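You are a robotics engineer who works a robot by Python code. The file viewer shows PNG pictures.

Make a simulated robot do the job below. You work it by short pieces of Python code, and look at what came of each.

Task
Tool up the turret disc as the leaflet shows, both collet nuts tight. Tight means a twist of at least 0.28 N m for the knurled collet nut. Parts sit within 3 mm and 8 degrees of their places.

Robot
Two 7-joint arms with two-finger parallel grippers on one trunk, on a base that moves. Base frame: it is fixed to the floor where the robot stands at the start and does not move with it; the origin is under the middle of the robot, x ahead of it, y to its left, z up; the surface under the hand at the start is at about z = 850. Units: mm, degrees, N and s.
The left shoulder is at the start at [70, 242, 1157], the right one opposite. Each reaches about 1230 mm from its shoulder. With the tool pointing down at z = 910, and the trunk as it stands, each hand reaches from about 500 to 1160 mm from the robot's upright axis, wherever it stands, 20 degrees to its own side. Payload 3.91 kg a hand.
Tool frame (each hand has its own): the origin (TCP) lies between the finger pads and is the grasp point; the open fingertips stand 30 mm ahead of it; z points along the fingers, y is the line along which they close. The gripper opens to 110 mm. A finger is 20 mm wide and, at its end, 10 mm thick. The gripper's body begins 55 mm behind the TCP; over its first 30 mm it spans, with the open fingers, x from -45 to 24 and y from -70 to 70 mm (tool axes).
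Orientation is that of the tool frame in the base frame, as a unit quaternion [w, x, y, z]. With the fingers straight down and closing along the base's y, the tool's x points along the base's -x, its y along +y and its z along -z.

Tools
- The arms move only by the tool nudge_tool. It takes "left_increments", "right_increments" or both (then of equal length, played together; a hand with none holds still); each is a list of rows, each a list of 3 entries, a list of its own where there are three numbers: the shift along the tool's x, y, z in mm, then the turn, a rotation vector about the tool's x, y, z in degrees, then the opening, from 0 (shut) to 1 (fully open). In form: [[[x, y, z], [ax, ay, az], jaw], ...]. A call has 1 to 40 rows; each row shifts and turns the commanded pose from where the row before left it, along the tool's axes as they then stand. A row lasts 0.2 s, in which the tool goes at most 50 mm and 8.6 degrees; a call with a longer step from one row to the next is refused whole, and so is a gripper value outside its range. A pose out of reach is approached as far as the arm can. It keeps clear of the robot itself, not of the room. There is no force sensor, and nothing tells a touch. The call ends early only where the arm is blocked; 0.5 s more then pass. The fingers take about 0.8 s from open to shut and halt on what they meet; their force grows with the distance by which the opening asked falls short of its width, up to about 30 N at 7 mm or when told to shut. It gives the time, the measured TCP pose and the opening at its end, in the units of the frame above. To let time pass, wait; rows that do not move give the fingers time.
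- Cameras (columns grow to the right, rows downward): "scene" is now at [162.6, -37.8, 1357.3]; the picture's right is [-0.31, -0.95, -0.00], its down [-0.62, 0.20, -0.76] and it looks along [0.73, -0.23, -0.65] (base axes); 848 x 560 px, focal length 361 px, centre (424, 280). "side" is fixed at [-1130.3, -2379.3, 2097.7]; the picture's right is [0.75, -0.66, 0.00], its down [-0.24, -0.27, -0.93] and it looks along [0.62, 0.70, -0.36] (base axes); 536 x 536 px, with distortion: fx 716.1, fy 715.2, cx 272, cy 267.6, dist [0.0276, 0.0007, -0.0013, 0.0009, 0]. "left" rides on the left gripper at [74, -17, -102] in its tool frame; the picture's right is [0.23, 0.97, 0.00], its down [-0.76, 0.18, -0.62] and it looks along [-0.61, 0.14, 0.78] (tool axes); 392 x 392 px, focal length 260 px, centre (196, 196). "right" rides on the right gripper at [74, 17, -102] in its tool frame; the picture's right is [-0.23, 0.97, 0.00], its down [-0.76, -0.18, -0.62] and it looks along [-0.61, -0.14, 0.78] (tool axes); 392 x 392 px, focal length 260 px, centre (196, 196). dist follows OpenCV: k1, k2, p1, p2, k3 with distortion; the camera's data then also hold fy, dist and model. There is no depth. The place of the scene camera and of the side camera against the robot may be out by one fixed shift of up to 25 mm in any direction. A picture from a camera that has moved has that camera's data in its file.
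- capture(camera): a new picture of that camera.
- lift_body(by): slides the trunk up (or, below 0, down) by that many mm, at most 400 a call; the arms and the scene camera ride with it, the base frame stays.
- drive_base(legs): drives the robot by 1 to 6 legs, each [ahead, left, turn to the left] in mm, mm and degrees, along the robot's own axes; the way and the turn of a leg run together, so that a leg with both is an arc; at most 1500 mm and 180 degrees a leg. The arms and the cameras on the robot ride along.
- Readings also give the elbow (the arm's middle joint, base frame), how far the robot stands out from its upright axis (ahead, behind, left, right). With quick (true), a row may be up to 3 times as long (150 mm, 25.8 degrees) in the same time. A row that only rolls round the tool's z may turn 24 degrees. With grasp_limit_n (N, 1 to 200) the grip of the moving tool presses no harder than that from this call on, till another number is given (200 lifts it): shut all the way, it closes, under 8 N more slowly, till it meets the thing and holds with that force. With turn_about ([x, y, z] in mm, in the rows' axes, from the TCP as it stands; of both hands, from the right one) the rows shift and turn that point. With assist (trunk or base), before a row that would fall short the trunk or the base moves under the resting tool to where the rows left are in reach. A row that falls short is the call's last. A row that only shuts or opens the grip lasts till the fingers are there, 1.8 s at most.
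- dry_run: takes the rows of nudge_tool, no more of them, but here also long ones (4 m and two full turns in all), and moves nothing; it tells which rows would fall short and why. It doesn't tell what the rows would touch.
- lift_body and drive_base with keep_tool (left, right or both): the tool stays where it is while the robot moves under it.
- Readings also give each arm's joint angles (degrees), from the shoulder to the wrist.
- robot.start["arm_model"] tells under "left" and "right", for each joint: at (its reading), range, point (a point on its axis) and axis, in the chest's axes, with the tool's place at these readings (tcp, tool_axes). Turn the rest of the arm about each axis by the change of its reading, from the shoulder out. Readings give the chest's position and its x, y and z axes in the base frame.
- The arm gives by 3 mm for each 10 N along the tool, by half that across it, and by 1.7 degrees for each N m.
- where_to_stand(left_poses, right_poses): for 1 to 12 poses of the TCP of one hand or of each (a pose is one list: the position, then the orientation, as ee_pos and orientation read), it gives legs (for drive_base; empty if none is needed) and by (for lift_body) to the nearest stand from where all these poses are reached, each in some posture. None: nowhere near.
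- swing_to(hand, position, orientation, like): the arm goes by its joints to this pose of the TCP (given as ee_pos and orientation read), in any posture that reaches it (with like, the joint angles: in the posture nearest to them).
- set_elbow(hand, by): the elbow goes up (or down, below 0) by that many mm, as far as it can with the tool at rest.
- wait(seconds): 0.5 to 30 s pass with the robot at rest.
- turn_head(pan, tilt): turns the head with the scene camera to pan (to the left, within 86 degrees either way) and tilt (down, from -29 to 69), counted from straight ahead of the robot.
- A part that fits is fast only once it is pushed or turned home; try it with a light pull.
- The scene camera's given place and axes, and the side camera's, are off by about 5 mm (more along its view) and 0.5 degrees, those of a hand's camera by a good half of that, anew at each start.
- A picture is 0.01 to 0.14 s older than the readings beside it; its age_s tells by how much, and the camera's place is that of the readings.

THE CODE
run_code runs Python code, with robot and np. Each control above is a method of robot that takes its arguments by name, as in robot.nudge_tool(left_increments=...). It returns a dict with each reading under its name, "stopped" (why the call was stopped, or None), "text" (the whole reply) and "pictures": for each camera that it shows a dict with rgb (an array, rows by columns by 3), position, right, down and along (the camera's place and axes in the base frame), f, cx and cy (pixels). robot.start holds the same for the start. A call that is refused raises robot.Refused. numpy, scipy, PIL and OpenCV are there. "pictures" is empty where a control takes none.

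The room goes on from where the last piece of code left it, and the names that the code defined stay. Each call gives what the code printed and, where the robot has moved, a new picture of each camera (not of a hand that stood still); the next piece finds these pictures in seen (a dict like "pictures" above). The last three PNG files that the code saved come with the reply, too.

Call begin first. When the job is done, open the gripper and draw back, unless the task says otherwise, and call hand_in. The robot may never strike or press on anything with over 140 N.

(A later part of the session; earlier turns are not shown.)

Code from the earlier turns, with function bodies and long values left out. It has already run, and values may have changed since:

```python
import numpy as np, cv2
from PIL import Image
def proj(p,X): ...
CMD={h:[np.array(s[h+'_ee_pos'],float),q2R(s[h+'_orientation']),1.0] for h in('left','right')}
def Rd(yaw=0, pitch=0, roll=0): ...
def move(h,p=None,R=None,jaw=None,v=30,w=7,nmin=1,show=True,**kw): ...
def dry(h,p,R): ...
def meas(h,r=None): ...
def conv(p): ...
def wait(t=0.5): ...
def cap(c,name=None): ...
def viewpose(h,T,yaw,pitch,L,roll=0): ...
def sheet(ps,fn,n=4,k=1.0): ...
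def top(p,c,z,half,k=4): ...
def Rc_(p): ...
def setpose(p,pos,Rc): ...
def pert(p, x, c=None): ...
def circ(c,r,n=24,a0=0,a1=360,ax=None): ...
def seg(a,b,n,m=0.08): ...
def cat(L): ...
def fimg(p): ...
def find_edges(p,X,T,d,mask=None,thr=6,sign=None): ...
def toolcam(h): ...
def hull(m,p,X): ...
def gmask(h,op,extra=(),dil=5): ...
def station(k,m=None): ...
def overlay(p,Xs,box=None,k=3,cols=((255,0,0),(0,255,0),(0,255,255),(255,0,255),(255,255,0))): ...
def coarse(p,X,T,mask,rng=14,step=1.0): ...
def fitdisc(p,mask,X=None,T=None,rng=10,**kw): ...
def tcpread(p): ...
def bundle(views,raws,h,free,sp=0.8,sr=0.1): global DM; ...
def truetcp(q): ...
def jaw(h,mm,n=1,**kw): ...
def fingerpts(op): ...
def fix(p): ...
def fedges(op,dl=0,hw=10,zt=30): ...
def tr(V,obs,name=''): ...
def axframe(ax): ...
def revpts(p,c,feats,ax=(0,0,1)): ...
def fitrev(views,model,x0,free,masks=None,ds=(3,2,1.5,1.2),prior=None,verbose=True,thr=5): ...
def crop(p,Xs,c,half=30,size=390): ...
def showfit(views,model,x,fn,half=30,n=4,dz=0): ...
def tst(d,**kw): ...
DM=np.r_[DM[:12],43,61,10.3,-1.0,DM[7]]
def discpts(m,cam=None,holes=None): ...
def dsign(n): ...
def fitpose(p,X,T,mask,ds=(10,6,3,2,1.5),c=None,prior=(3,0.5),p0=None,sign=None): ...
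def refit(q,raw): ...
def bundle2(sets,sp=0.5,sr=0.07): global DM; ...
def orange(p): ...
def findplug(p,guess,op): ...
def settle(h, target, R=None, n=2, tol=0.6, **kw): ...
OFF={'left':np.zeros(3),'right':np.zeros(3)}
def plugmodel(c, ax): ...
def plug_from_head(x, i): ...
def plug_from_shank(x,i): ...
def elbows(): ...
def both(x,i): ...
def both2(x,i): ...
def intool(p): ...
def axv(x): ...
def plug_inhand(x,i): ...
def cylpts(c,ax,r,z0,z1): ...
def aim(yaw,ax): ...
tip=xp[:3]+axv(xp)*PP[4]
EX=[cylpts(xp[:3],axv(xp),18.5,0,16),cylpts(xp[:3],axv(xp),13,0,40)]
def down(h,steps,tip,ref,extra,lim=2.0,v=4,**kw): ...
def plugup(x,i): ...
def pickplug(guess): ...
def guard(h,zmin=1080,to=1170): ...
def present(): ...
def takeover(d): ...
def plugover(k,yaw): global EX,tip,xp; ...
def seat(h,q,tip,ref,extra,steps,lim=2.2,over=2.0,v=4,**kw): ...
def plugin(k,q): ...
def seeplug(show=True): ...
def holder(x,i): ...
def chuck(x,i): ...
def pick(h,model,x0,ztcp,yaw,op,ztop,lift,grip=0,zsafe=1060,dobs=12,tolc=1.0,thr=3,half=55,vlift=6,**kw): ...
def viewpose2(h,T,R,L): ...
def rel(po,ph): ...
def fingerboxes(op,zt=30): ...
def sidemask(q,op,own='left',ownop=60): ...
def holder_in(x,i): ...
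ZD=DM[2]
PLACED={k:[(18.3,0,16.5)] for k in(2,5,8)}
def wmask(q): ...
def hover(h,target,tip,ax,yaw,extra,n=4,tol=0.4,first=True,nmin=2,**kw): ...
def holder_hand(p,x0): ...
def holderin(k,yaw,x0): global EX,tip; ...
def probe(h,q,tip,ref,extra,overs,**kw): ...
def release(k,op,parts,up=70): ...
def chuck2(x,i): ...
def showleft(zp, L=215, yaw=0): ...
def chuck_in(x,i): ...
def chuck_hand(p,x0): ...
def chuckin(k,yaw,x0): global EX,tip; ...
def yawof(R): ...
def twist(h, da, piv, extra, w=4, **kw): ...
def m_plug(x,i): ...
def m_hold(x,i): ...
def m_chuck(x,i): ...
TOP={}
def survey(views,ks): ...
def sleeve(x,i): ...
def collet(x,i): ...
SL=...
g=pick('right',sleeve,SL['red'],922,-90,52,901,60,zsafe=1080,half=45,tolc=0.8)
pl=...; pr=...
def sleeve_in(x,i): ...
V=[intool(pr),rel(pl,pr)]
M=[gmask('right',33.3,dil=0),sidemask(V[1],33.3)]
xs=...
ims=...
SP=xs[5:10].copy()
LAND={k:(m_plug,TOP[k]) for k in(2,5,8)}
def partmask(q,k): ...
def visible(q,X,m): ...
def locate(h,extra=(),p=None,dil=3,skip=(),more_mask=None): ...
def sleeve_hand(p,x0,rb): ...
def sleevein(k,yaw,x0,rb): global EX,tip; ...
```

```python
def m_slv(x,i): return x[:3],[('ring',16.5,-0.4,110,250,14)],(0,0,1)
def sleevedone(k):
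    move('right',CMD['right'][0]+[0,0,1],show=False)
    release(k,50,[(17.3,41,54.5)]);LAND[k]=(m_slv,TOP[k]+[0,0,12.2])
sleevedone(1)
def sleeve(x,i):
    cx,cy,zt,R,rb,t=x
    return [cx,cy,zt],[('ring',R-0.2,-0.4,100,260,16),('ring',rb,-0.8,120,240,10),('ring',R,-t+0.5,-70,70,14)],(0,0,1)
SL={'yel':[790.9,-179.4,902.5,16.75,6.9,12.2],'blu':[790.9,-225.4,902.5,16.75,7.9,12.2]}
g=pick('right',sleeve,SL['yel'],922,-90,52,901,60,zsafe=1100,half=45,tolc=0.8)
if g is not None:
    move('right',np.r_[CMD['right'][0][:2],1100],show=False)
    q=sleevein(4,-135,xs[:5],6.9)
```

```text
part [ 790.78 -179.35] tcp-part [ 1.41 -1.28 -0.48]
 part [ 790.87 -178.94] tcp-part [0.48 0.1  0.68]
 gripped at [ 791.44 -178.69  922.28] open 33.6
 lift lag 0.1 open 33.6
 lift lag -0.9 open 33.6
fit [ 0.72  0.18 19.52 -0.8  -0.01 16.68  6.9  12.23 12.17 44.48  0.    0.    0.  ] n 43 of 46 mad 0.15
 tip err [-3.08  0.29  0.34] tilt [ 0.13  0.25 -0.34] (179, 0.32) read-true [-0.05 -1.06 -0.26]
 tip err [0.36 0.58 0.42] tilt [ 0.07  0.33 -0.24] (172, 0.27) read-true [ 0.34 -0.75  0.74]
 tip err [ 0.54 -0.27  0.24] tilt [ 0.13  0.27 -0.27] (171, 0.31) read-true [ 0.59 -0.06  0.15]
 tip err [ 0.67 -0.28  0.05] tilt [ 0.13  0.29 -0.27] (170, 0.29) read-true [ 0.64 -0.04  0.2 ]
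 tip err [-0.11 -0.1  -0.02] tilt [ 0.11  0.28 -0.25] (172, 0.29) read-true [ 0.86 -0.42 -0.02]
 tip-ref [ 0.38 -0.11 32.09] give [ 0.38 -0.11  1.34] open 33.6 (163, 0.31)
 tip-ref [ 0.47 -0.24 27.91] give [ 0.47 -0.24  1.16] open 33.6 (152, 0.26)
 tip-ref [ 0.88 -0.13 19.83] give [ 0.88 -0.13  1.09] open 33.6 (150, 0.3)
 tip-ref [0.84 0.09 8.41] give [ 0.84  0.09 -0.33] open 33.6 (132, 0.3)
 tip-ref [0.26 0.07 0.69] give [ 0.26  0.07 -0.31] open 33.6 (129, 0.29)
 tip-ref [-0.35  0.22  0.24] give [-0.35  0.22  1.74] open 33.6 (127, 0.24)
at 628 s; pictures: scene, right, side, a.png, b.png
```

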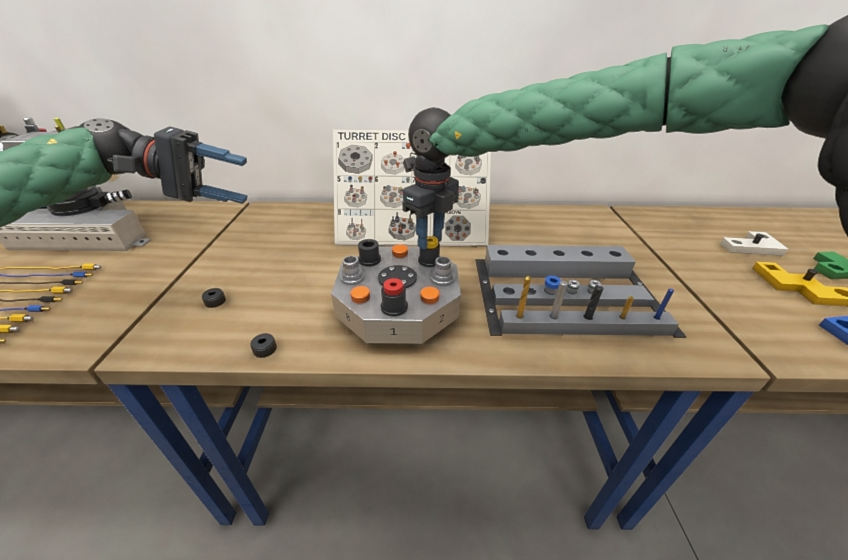

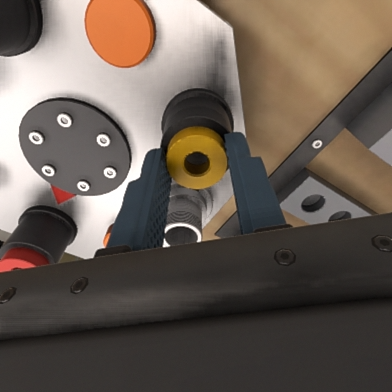

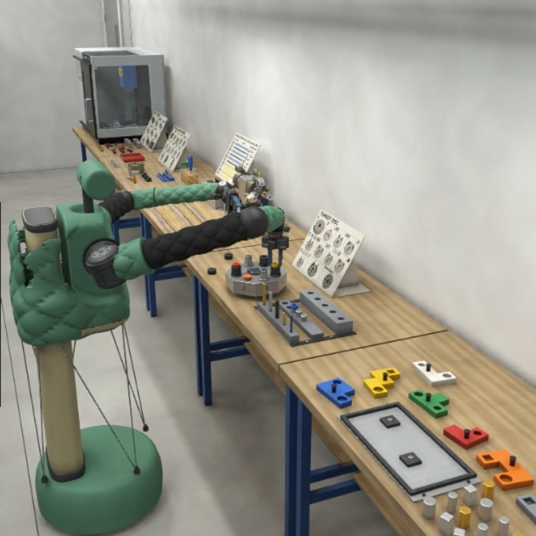

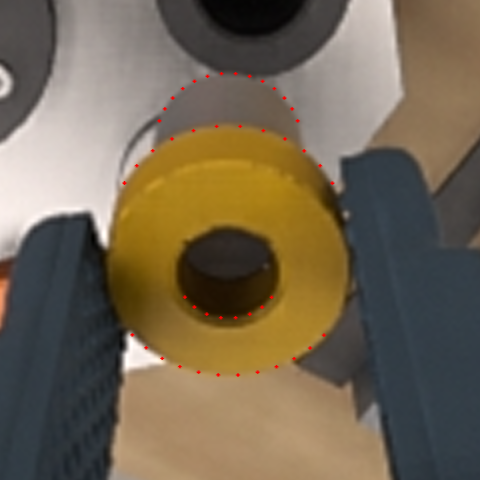

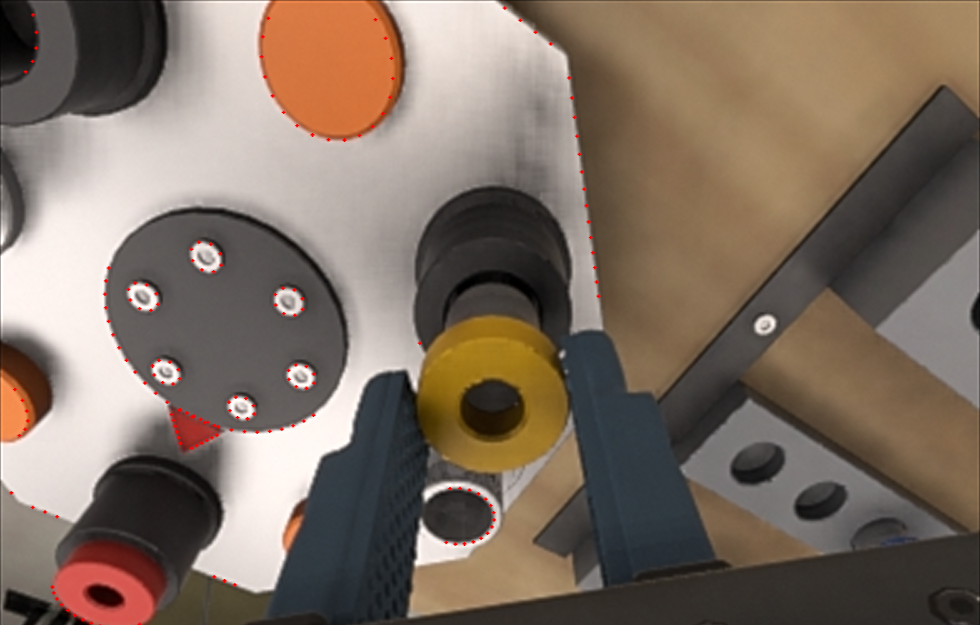

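```python
sleevedone(4)
for k in(2,5,8): LAND.pop(k)
g=pick('right',sleeve,SL['blu'],922,-90,52,901,60,zsafe=1100,half=45,tolc=0.8)
if g is not None:
    move('right',np.r_[CMD['right'][0][:2],1110],show=False)
    q=sleevein(6,-45,xs[:5],7.9)
```

```text
part [ 790.63 -225.12] tcp-part [-0.6   0.85 -1.15]
 part [ 790.77 -224.69] tcp-part [ 0.13  0.37 -1.19]
 gripped at [ 791.15 -224.82  921.1 ] open 33.3
 lift lag -1.0 open 33.3
 lift lag 0.7 open 33.3
fit [-0.58  0.02 19.27  0.19  0.17 16.68  7.9  12.23 12.17 44.48  0.    0.    0.  ] n 44 of 46 mad 0.07
 tip err [-0.75  0.44  1.54] tilt [-0.11  0.14 -0.09] (177, 0.16) read-true [ 0.19 -0.01 -0.01]
 tip err [-0.42  0.51  0.5 ] tilt [-0.1   0.14 -0.12] (177, 0.19) read-true [ 0.6  -0.16 -0.18]
 tip err [-0.13 -0.42 -0.75] tilt [-0.12  0.13 -0.11] (174, 0.16) read-true [0.38 0.06 0.24]
 tip err [ 0.23 -0.44  0.23] tilt [-0.09  0.15 -0.12] (180, 0.21) read-true [ 0.66 -0.62  0.02]
 tip err [ 0.22 -0.46  0.25] tilt [-0.09  0.14 -0.12] (179, 0.21) read-true [ 0.68 -0.6  -0.1 ]
 tip-ref [-0.4  -1.03 30.19] give [-0.4  -1.03 -0.65] open 33.3 (172, 0.16)
 tip-ref [-0.89 -0.23 26.15] give [-0.89 -0.23 -0.69] open 33.3 (176, 0.18)
 tip-ref [-0.69 -0.25 17.52] give [-0.69 -0.25 -1.32] open 33.3 (170, 0.18)
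 tip-ref [-0.88 -0.12  7.4 ] give [-0.88 -0.12 -1.44] open 33.3 (150, 0.19)
 tip-ref [-0.93 -0.07  0.24] give [-0.93 -0.07 -0.76] open 33.3 (136, 0.21)
 tip-ref [-0.92  0.01  0.02] give [-0.92  0.01  1.52] open 33.3 (137, 0.16)
at 659 s; pictures: scene, right, side, a.png, b.png
```

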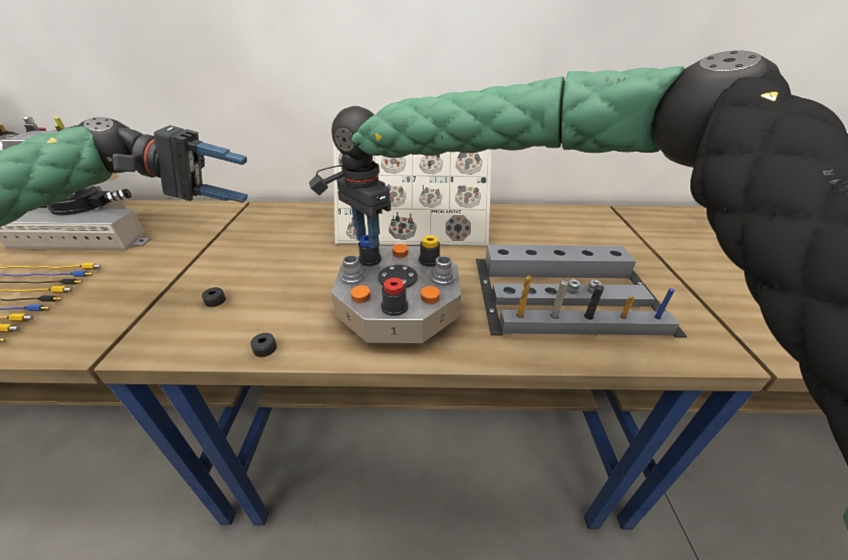

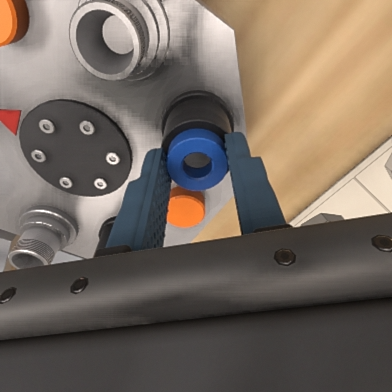

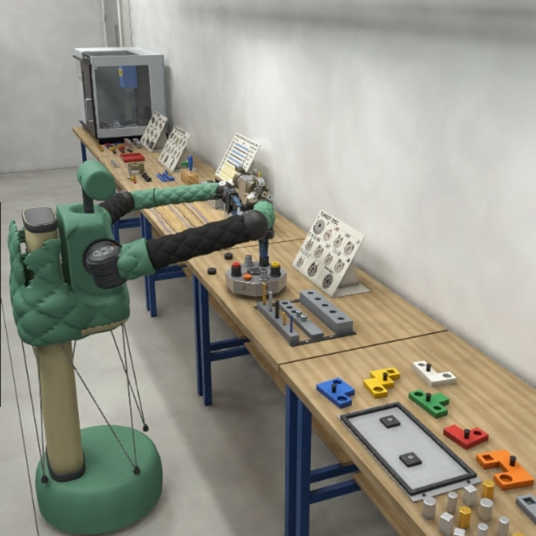

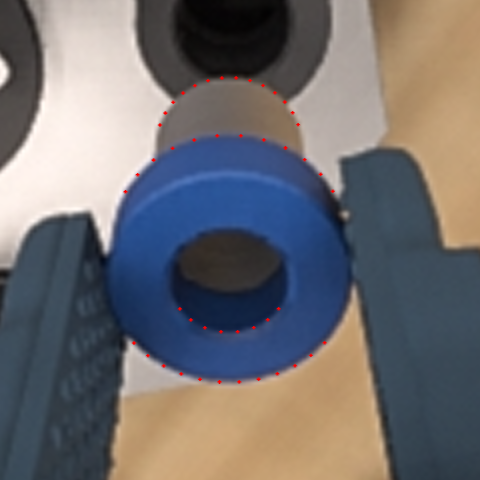

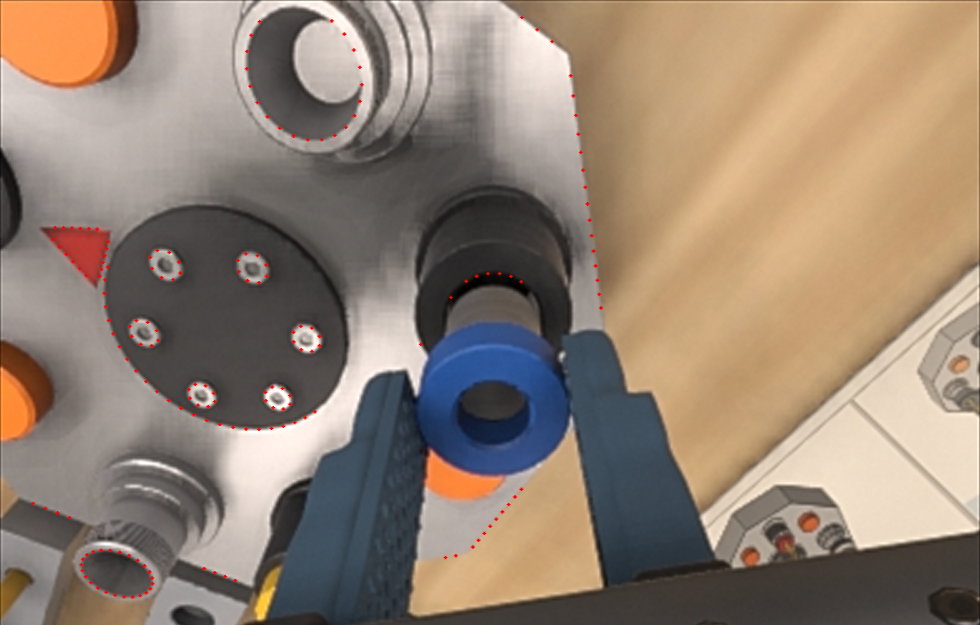

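```python
sleevedone(6)
def collet(x,i):
    cx,cy,zt,R,rb=x
    return [cx,cy,zt],[('ring',R,-0.7,100,260,16),('ring',rb,0,-70,70,10),('ring',rb,0,110,250,10)],(0,0,1)
g=pick('right',collet,[790.9,-271.4,895.5,11.4,5.27],917.5,-90,42,896,60,zsafe=1100,half=36,tolc=0.7)
if g is not None:
    pl,pr=showleft(42)
    sheet([overlay(pr,[],(150,105,250,205),7.5),overlay(pl,[],(140,40,240,140),7.5)],'b.png',2)
```

```text
part [ 790.64 -271.43] tcp-part [ 0.89 -0.51 -0.55]
 part [ 790.67 -271.45] tcp-part [ 0.92 -0.37 -0.55]
 part [ 791.4  -271.16] tcp-part [ 0.17 -0.14  1.2 ]
 part [ 791.37 -271.2 ] tcp-part [0.18 0.01 1.25]
off centre
at 672 s; pictures: scene, right, side, a.png
```

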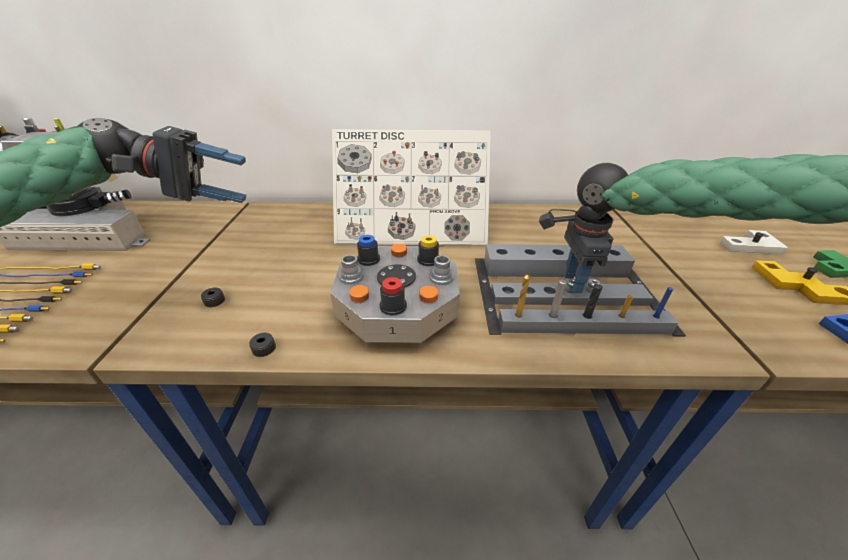

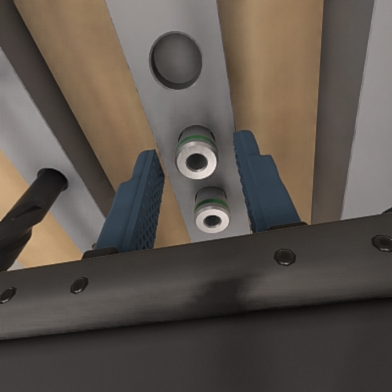

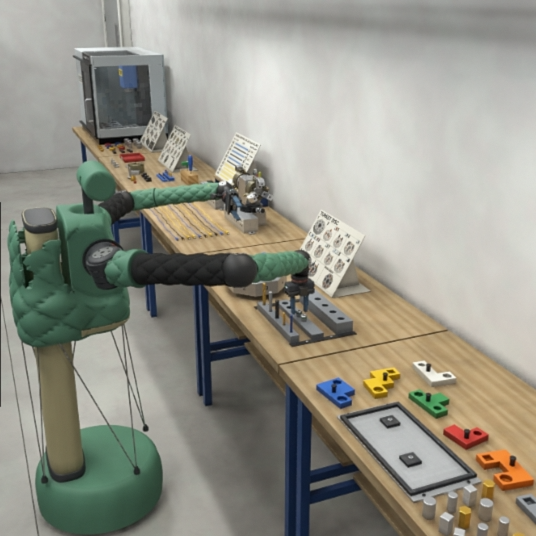

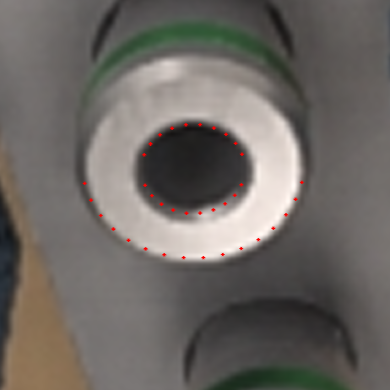

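```python
def gripup(h,lift,vlift=6,**kw):
    jaw(h,0,show=False,**kw);p=fix(cap(h));t=p['T'][0];print(' gripped at',t,'open',p['open']);g=p
    z0=t[2]-CMD[h][0][2];OFF[h]=np.clip(CMD[h][0]-t,-3,3)
    for dz in(6,lift-6):
        move(h,CMD[h][0]+[0,0,dz],v=vlift,show=False);p=fix(cap(h));lag=p['T'][0][2]-CMD[h][0][2]-z0;print(' lift lag %.1f open %.1f'%(lag,p['open']))
        if lag<-4: print('held back');return None
    return g
move('right',CMD['right'][0]-[0,0,1.3],show=False)
g=gripup('right',60)
if g is not None:
    pl,pr=showleft(42)
    sheet([overlay(pr,[],(150,105,250,205),7.5),overlay(pl,[],(140,40,240,140),7.5)],'b.png',2)
```

```text
gripped at [ 791.5  -270.08  916.92] open 23.6
 lift lag -0.1 open 23.6
 lift lag -0.8 open 23.6
at 684 s; pictures: scene, right, left, side, b.png
```

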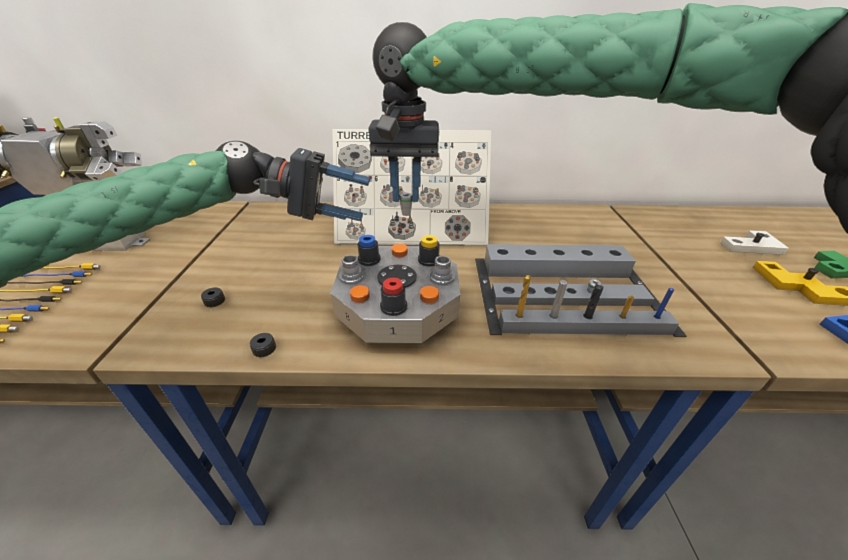

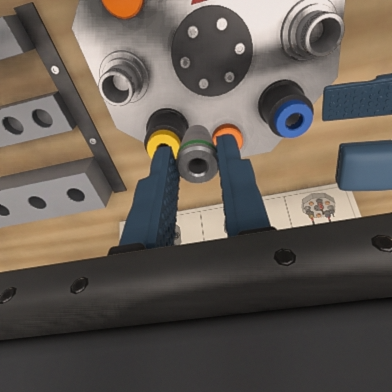

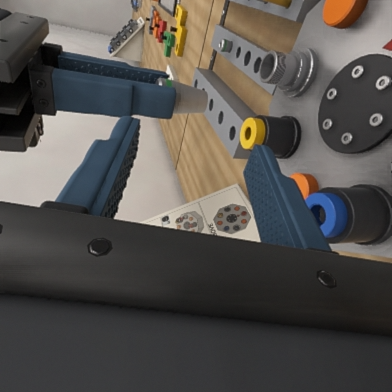

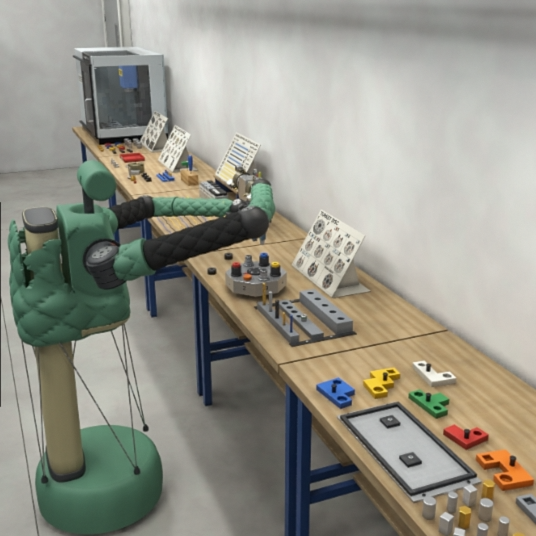

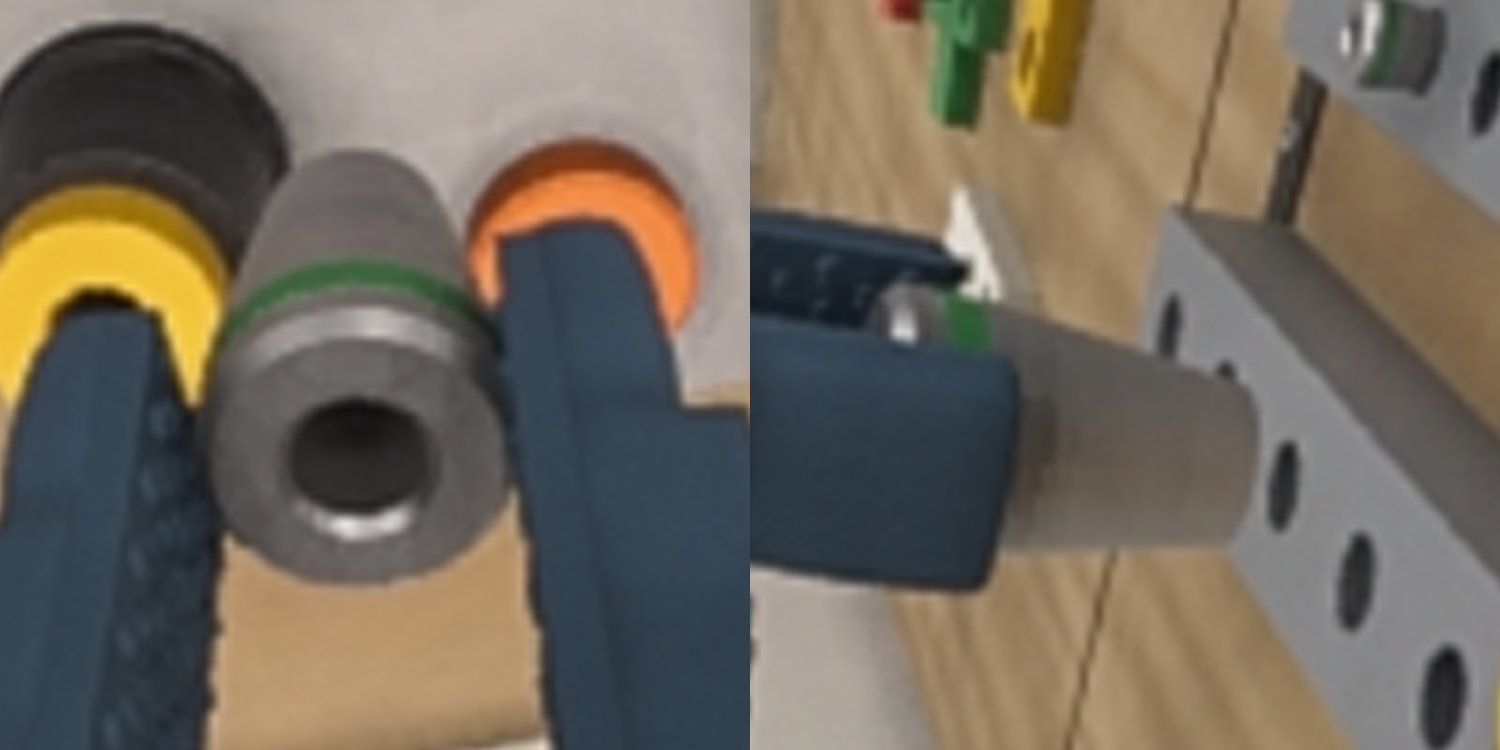

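```python
def collet_in(x,i):
    R,rb,rt,L,g0=x[5:10];c=x[:3]+(x[10:13] if i==1 else 0)
    if i==0: ft=[('ring',R-1.6,0,130,230,10),('ring',rb,1,120,240,8),('ring',R,g0+3,-50,50,10),('ring',R,g0,-50,50,10),('ring',rt,L-0.7,-70,70,14)]
    else: ft=[('sil',R-0.6,14,rt+0.1,L-1.5,12),('ring',rt,L-0.7,-60,60,8),('ring',R,g0+3,-80,80,12),('ring',R,g0,-80,80,12)]
    return c,ft,axv(x)
V=[intool(pr),rel(pl,pr)];M=[gmask('right',23.6,dil=0),sidemask(V[1],23.6)]
xk=fitrev(V,collet_in,[-1,0,20.5,0,0,12.3,4.7,8.3,38,6,0,0,0],range(13),M,prior=[1,.3,1,1,.3,1,1,1,3,1,.5,.5,.5],ds=(3,2,1.5,1.2),thr=3)
ims=[overlay(v,[revpts(v,*collet_in(xk,i))[0]],b,7.5) for i,(v,b) in enumerate(zip(V,[(150,105,250,205),(140,40,240,140)]))];sheet(ims,'c.png',2)
KP=xk[5:10].copy()
def colletin(k,yaw,x0):
    global tip,EX,xk1
    move('right',station(k)+[0,0,170],Rd(yaw),show=False)
    tc=intool(cap('right'))
    x=fitrev([tc],collet_in,np.r_[x0,KP,0,0,0],range(5),[gmask('right',23.6,dil=0)],prior=[1,.3,1,.7,.3],ds=(2,1.5,1.2),thr=3);xk1=x
    Image.fromarray(overlay(tc,[revpts(tc,*collet_in(x,0))[0]],(150,105,250,205),5)).save('a.png')
    ax=axv(x);tip=x[:3]+ax*KP[3];EX=[cylpts(x[:3],ax,12.5,0,KP[3])]
    q=hover('right',TOP[k]+[0,0,3],tip,ax,yaw,EX,tol=0.6)
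    # fingertips would meet the rim at:
    dmax=tip[2]-30;print('deepest with fingers',dmax)
    q=seat('right',q,tip,TOP[k]-[0,0,dmax-1.5],EX,[10,8,4,3],lim=1.8,over=0,skip=(k,))
    print('collet top over rim',q['rem'][2]-(dmax-1.5)+KP[3])
    return q
move('left',[780,400,1130],show=False)
q=colletin(3,0,xk[:5])
```

```text
fit [-1.51 -0.01 19.86  0.12 -0.12 12.15  4.75  8.04 39.3   5.96  0.69 -0.15  0.64] n 80 of 108 mad 0.15
fit [-1.58 -0.01 19.95  0.01  0.02 12.15  4.75  8.04 39.3   5.96  0.    0.    0.  ] n 48 of 52 mad 0.16
 tip err [-2.79  0.51  2.43] tilt [ 0.18 -0.   -0.24] (113, 0.21) read-true [ 0.36 -0.96  0.85]
 tip err [-0.54  0.62 -0.38] tilt [ 0.24  0.05 -0.24] (116, 0.23) read-true [-0.2  -0.6   0.45]
 tip err [ 0.59 -0.38  0.07] tilt [ 0.19 -0.   -0.26] (114, 0.26) read-true [ 0.32 -0.96  0.48]
deepest with fingers 29.248270815239692
 tip-ref [ 0.25 -0.95 20.69] give [ 0.25 -0.95 -0.09] open 23.6 (112, 0.24)
 tip-ref [-0.58  0.38 13.21] give [-0.58  0.38  0.43] open 23.6 (105, 0.26)
 tip-ref [-0.01  0.29  8.77] give [-0.01  0.29 -0.01] open 23.6 (99, 0.29)
 tip-ref [0.14 0.39 5.21] give [ 0.14  0.39 -0.57] open 23.6 (97, 0.25)
 tip-ref [0.66 0.35 1.47] give [0.66 0.35 0.47] open 23.6 (93, 0.27)
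 tip-ref [0.5  0.25 0.62] give [0.5  0.25 0.62] open 23.6 (94, 0.26)
collet top over rim 12.170132648770974
at 696 s; pictures: scene, right, left, side, c.png, a.png
```

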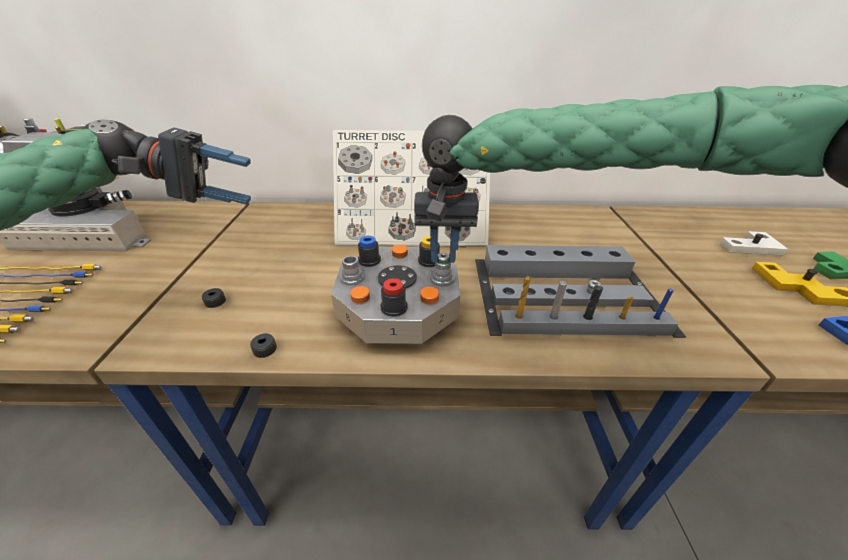

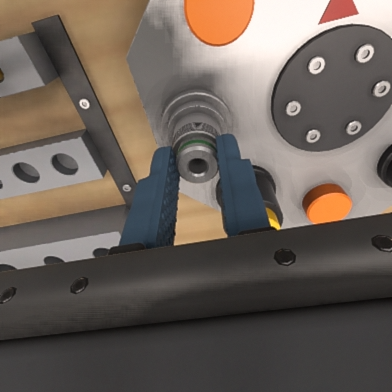

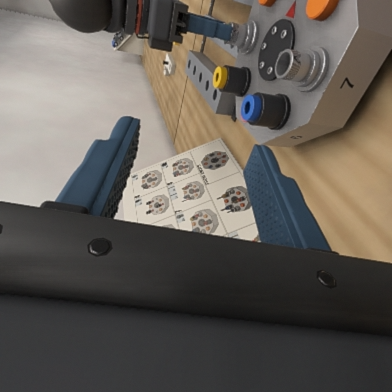

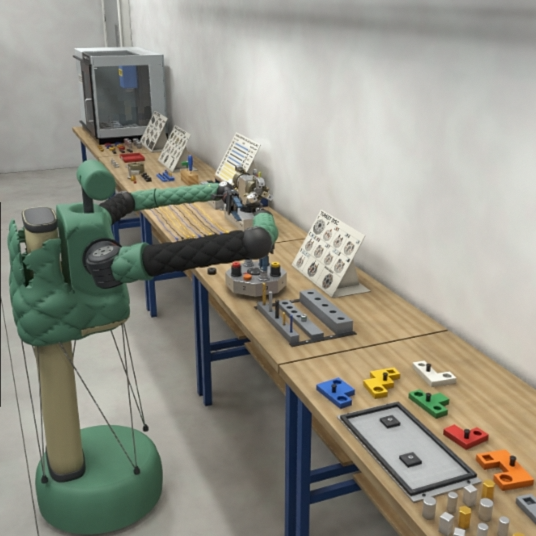

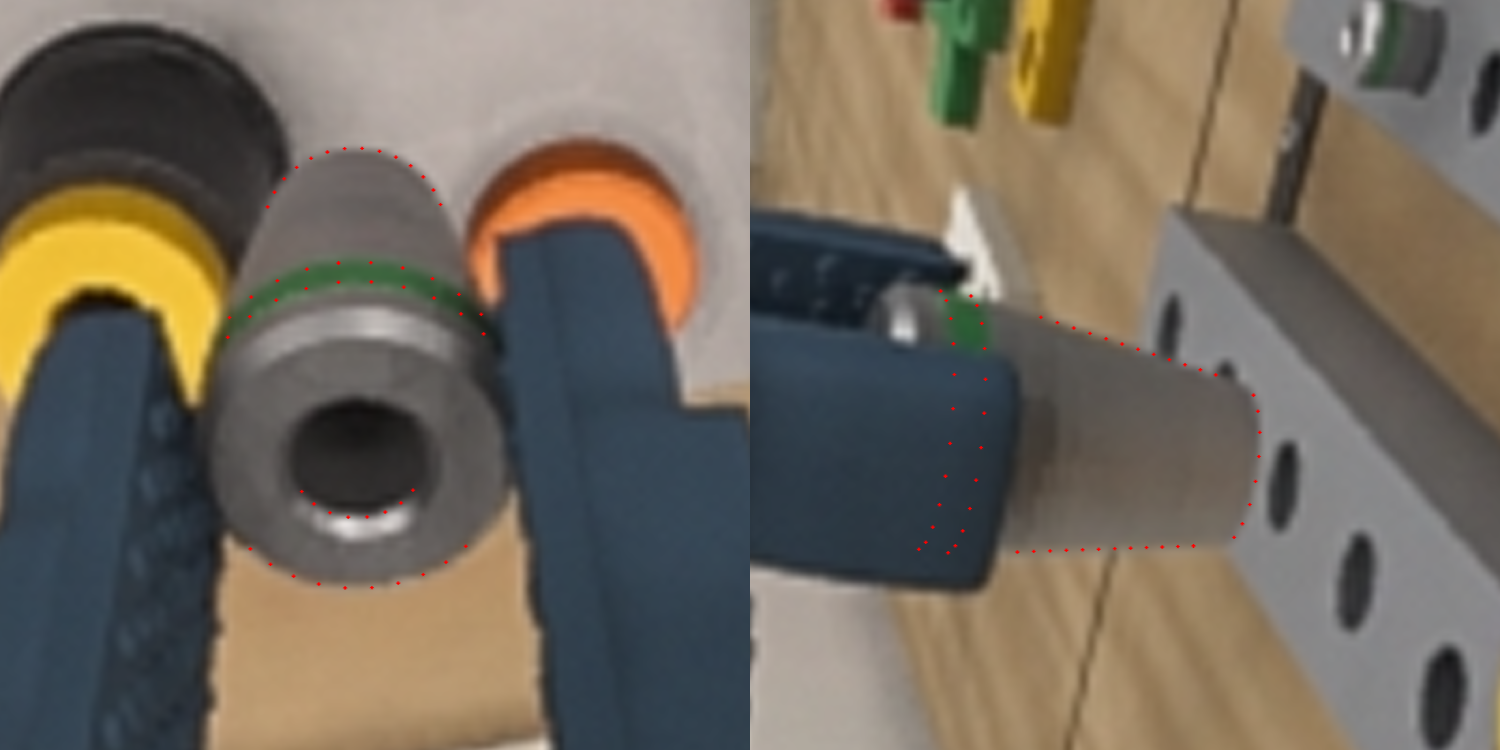

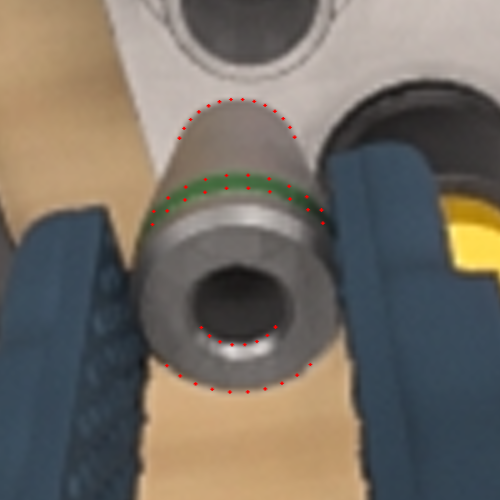

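```python
def m_col(x,i): return x[:3],[('ring',10.55,0,120,240,10),('ring',4.75,-1,120,240,8),('ring',12.15,-8.96,-50,50,10),('ring',12.15,-5.96,-50,50,10)],(0,0,1)
COL={}
def colletdone(k):
    move('right',CMD['right'][0]-[0,0,1.3],show=False)
    jaw('right',40,show=False);wait(0.5);q=locate('right',skip=(k,))
    move('right',CMD['right'][0]+[0,0,25],v=12,show=False);wait(0.5);q2=locate('right',skip=(k,))
    best=None
    x=fitrev([q,q2],m_col,TOP[k]+[0,0,8],[2],[gmask('right',40,dil=1)]*2,thr=3,ds=(6,4,2))
    x=fitrev([q,q2],m_col,x,[0,1,2],[gmask('right',40,dil=1)]*2,thr=3,ds=(2,1.5),prior=[.5,.5,3]);print('collet over rim',x-TOP[k])
    showfit([q,q2],m_col,x,'c.png',40);COL[k]=x;LAND[k]=(m_col,x);PLACED[k].append((12.5,44,x[2]-ZD))
    move('right',np.r_[CMD['right'][0][:2],1100],show=False)
colletdone(3)
def pick(h,model,x0,ztcp,yaw,op,ztop,lift,grip=0,zsafe=1060,dobs=12,tolc=1.0,thr=3,half=55,vlift=6,tolz=1.5,**kw):
    x=np.array(x0,float);R=Rd(yaw)
    move(h,[x[0],x[1],zsafe],R,jaw=op/110,show=False)
    move(h,np.array([x[0],x[1],ztop+30+dobs])+OFF[h],v=20,show=False);wait(0.5)
    D=[]
    for i in range(2):
        p=fix(cap(h));m=gmask(h,op,dil=2)
        x=fitrev([p],model,x,[0,1],[m],ds=(5,3,2,1.5),thr=thr,verbose=False)
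        if np.linalg.norm(x[:2]-np.array(x0)[:2])>3: print('part is not where expected',x[:2]);showfit([p],model,x,'a.png',half);return None
        D.append(np.r_[p['T'][0][:2]-x[:2]+np.array(x0)[:2],p['T'][0][2]]-CMD[h][0])
        if i==0: move(h,np.r_[np.array(x0)[:2],ztop+30+dobs-3]-D[0],show=False)
    Dm=0.35*D[0]+0.65*D[1];T0=np.r_[np.array(x0)[:2],ztcp]
    move(h,T0-Dm,v=8,show=False)
    for i in range(7):
        p=fix(cap(h));x=fitrev([p],model,x,[0,1],[m],ds=(4,3,2,1.5),thr=thr,verbose=False);t=p['T'][0]
        e=np.r_[t[:2]-x[:2],t[2]-ztcp];print(' part',x[:2],'tcp-part',e)
        if np.abs(e[:2]).max()<tolc and abs(e[2])<tolz: break
        if i==6 or np.abs(e).max()>4: print('off centre');showfit([p],model,x,'a.png',half);return None
        move(h,CMD[h][0]-0.6*e,show=False)
    showfit([p],model,x,'a.png',half)
    return gripup(h,lift,vlift,**kw)
g=pick('right',collet,[790.9,-317.4,895.5,11.4,5.27],918,-90,42,896,60,zsafe=1100,half=36,tolc=0.8)
if g is not None:
    move('right',np.r_[CMD['right'][0][:2],1110],show=False);move('left',[780,480,1130],show=False)
    q=colletin(7,0,[0,0,21,0,0])
```

```text
fit [755.98  17.4  973.54] n 70 of 76 mad 1.24
fit [753.94  17.72 977.41] n 67 of 76 mad 0.75
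collet over rim [-2.03  0.32  5.35]
 part [ 790.58 -316.92] tcp-part [ 0.28 -1.08  0.7 ]
 part [ 791.12 -317.21] tcp-part [-0.93 -0.78 -0.1 ]
 part [ 791.52 -317.89] tcp-part [-0.86  1.08  0.67]
 part [ 790.91 -317.67] tcp-part [0.5  0.92 1.12]
 part [ 790.63 -316.66] tcp-part [0.64 0.89 0.09]
 part [ 790.58 -316.72] tcp-part [0.66 0.94 0.04]
 part [ 791.18 -316.51] tcp-part [-0.44 -1.58 -1.76]
off centre
at 712 s; pictures: scene, right, side, c.png, a.png
```

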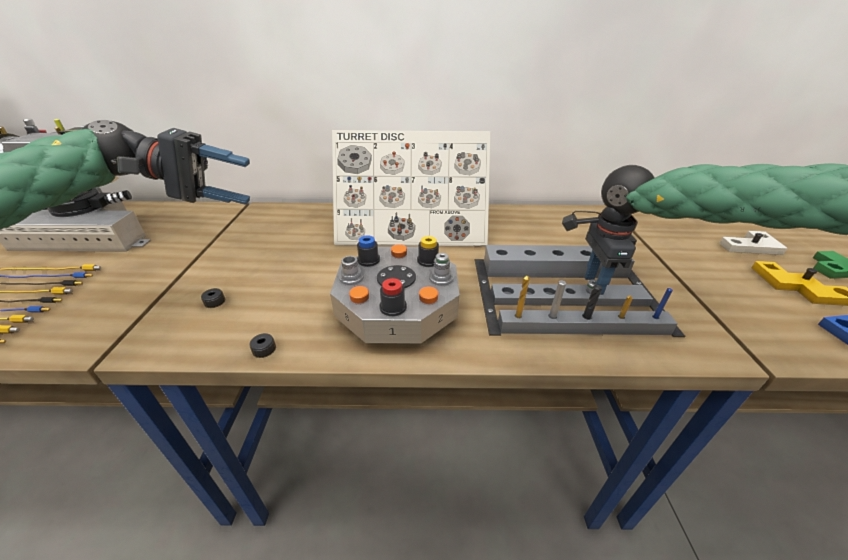

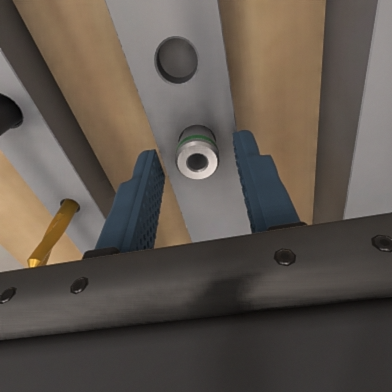

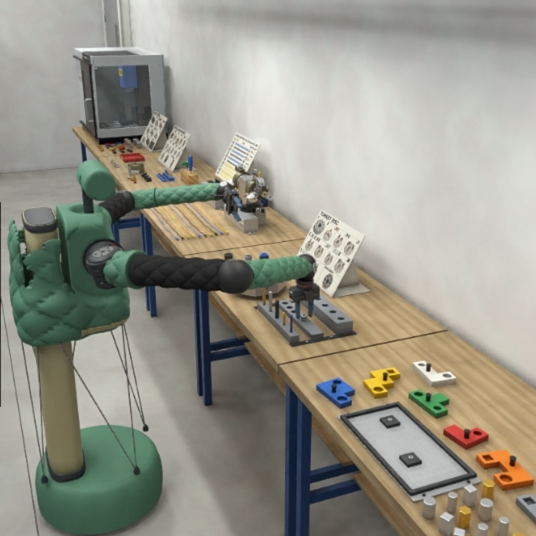

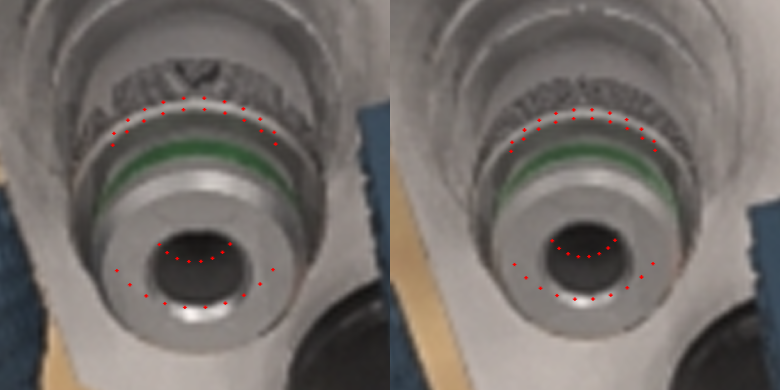

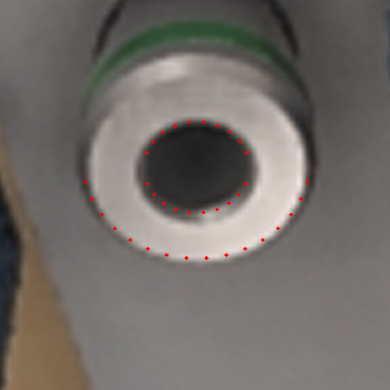

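```python
LAND[3]=(m_col,TOP[3]+[0,0,12]);PLACED[3][-1]=(12.5,44,57)
move('right',CMD['right'][0]+[0,0.7,1.2],show=False)
g=gripup('right',60)
if g is not None:
    move('right',np.r_[CMD['right'][0][:2],1110],show=False)
    move('right',station(3)+[0,0,130],Rd(0),show=False);wait(0.5)
    LAND.pop(3)
    q=locate('right',[cylpts([0,0,20],(0,0,1),13,0,40)])
    move('right',station(3)+[20,0,140],Rd(0),show=False);wait(0.5);q2=locate('right',[cylpts([0,0,20],(0,0,1),13,0,40)])
    M=[gmask('right',24,[cylpts([0,0,20],(0,0,1),13,0,40)],1)]*2
    for z in (10,12,14): x=fitrev([q,q2],m_col,TOP[3]+[0,0,z],[0,1,2],M,thr=3,ds=(2,1.5),prior=[.3,.3,3]);print(x-TOP[3])
    showfit([q,q2],m_col,x,'c.png',40)
```

```text
gripped at [ 791.29 -317.9   917.65] open 23.7
 lift lag -0.5 open 23.7
 lift lag 0.8 open 23.7
fit [756.01  17.36 986.99] n 54 of 76 mad 0.86
[ 0.03 -0.04 14.93]
fit [755.91  17.42 987.51] n 51 of 76 mad 1.02
[-0.06  0.02 15.45]
fit [755.91  17.43 987.48] n 52 of 76 mad 0.96
[-0.06  0.03 15.42]
at 723 s; pictures: scene, right, side, c.png
```

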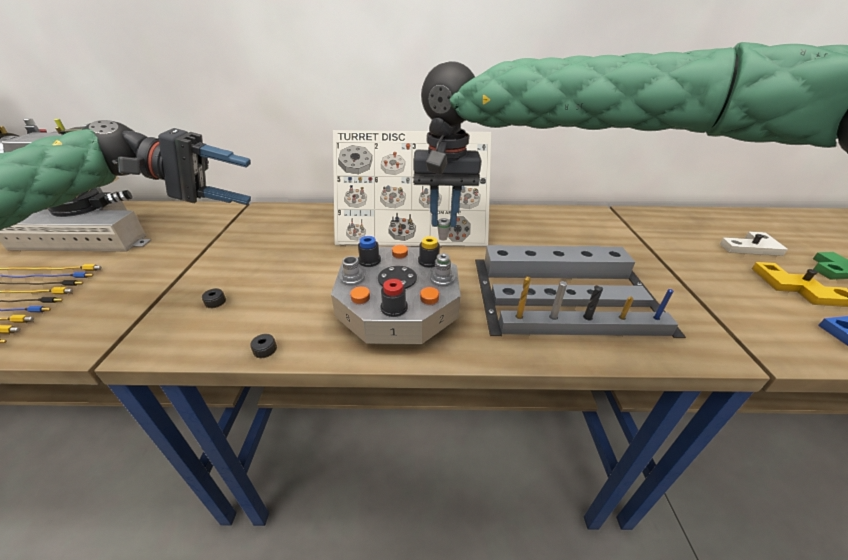

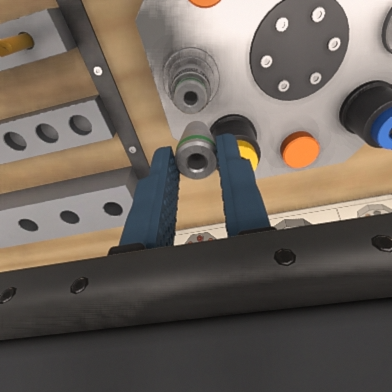

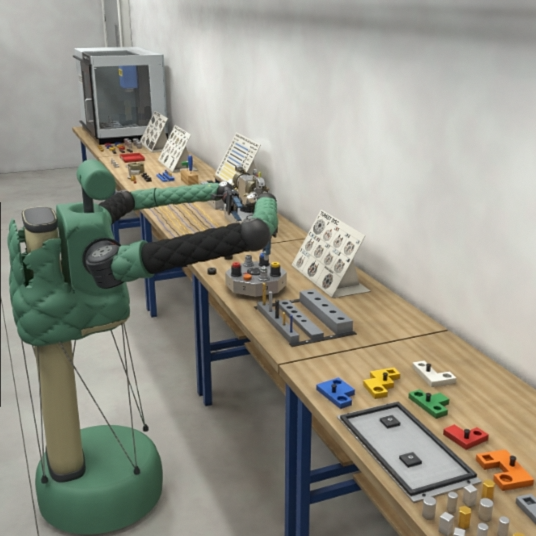

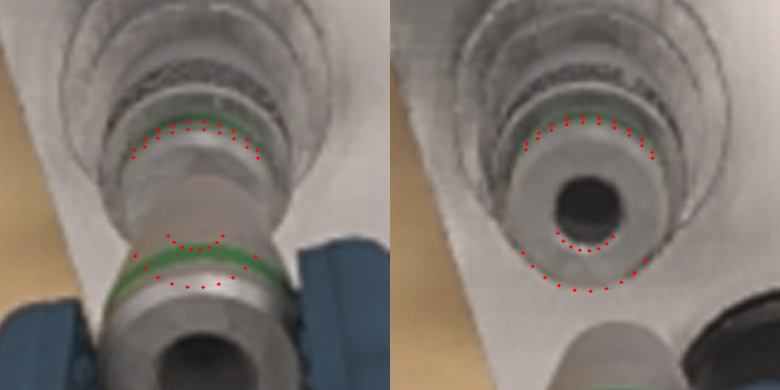

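```python
move('right',np.r_[CMD['right'][0][:2],1110],show=False);move('left',[780,480,1130],show=False)
q=colletin(7,0,[0,0,20.7,0,0])
ref=TOP[7]-[0,0,tip[2]-30-1.5]
q=probe('right',q,tip,ref,EX,[1,2,3.5],skip=(7,));print('top over rim',q['rem'][2]+ref[2]-TOP[7][2]+KP[3],'fingertips over rim',q['rem'][2]+1.5)
```

```text
fit [-3.95 -1.03 26.93  3.68  0.84 12.15  4.75  8.04 39.3   5.96  0.    0.    0.  ] n 49 of 52 mad 0.27
 tip err [-2.99 -0.01  2.63] tilt [ 0.    0.29 -0.24] (140, 0.2) read-true [0.43 0.29 0.11]
 tip err [ 0.63 -0.02  0.72] tilt [-0.07 -0.07 -0.22] (141, 0.21) read-true [-0.05  0.63  0.5 ]
 tip err [0.5  0.04 0.96] tilt [-0.07 -0.15 -0.22] (141, 0.2) read-true [-0.02  0.61  0.44]
deepest with fingers 36.13545866282854
 tip-ref [ 0.45 -0.02 27.72] give [ 0.45 -0.02 -0.35] open 23.7 (136, 0.23)
 tip-ref [ 0.61 -0.27 19.04] give [ 0.61 -0.27 -1.03] open 23.7 (120, 0.18)
 tip-ref [ 0.76  0.25 15.93] give [ 0.76  0.25 -0.14] open 23.7 (121, 0.21)
 tip-ref [ 1.31 -0.26 12.77] give [ 1.31 -0.26 -0.3 ] open 23.7 (118, 0.22)
 tip-ref [ 2.88 -0.81  5.05] give [ 2.88 -0.81  4.05] open 23.7 (115, 0.22)
 held back
collet top over rim 9.71296375886972
 over 1 tip-ref [ 3.53 -0.85  2.23] open 23.7
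 over 2 tip-ref [ 3.55 -0.83  2.08] open 23.7
 over 3.5 tip-ref [ 3.86 -0.83  1.1 ] open 23.7
top over rim 5.755667791036203 fingertips over rim 2.5958546017922117
at 737 s; pictures: scene, right, left, side, a.png
```

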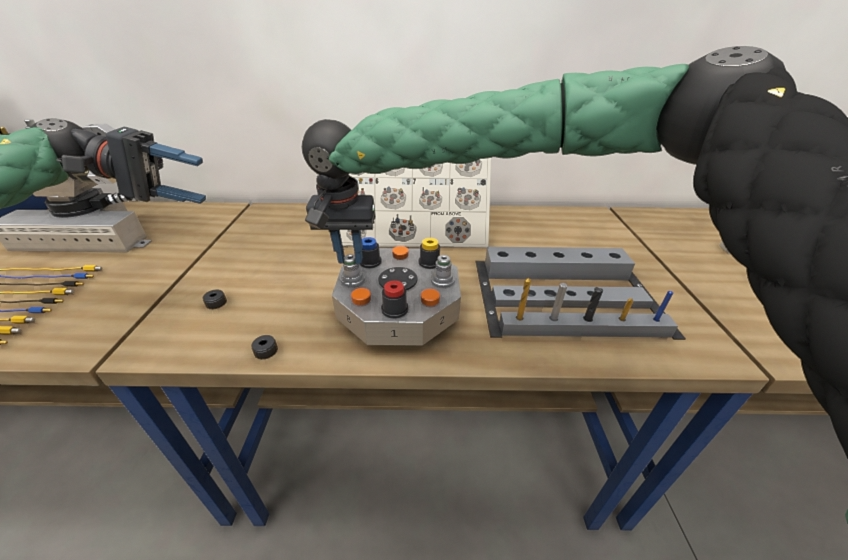

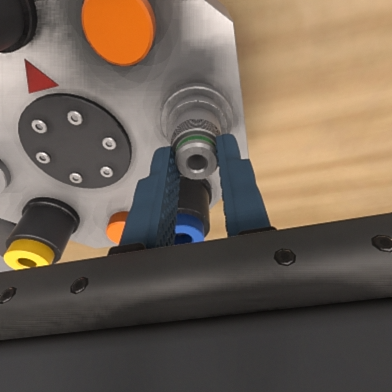

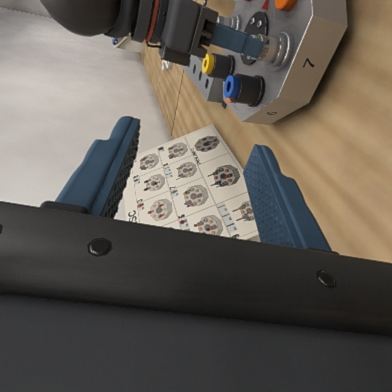

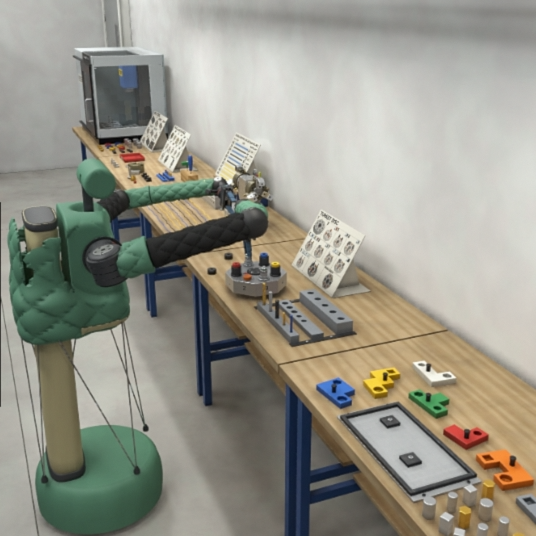

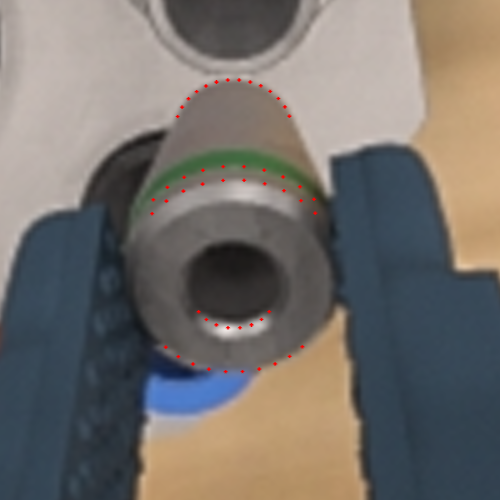

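```python
t=q['true'][0];print(t,CMD['right'][0])
move('right',CMD['right'][0]+[3.2,-0.7,3.5],v=3,show=False);q=locate('right',EX,skip=(7,));print(q['true'][0])
jaw('right',42,show=False);move('right',CMD['right'][0]+[0,0,40],v=10,show=False)
move('right',[760,60,1120],Rd(0),jaw=1,show=False)
LAND.pop(7);PLACED[7].append((12.5,44,58))
CV=[]
for k in(7,3):
    for yaw,pt in((0,0),(0,45)):
        p,R=viewpose('right',TOP[k]+[0,0,5],yaw,pt,225 if pt else 215);print(p,dry('right',p,R))
        move('right',p+[0,0,25],R,show=False);move('right',p,show=False);wait(0.5);CV.append(locate('right'));print(CV[-1]['fit'])
        move('right',p+[0,0,25],R,show=False)
move('right',[740,0,1120],Rd(0),show=False)
sheet([crop(v,[],TOP[k]+[0,0,0],45,390) for v,k in zip(CV,(7,7,3,3))],'a.png',4)
```

```text
[ 753.13  201.04 1004.44] [755.47 201.32 993.42]
[ 754.09  201.03 1004.25]
[ 762.53  198.72 1078.81] every row is in reach
(154, 0.21)
[ 679.76  199.43 1058.33] every row is in reach
(137, 0.41)
[ 762.77   15.67 1078.71] every row is in reach
(129, 0.18)
[ 679.99   16.38 1058.23] every row is in reach
(114, 0.46)
at 760 s; pictures: scene, right, side, a.png
```

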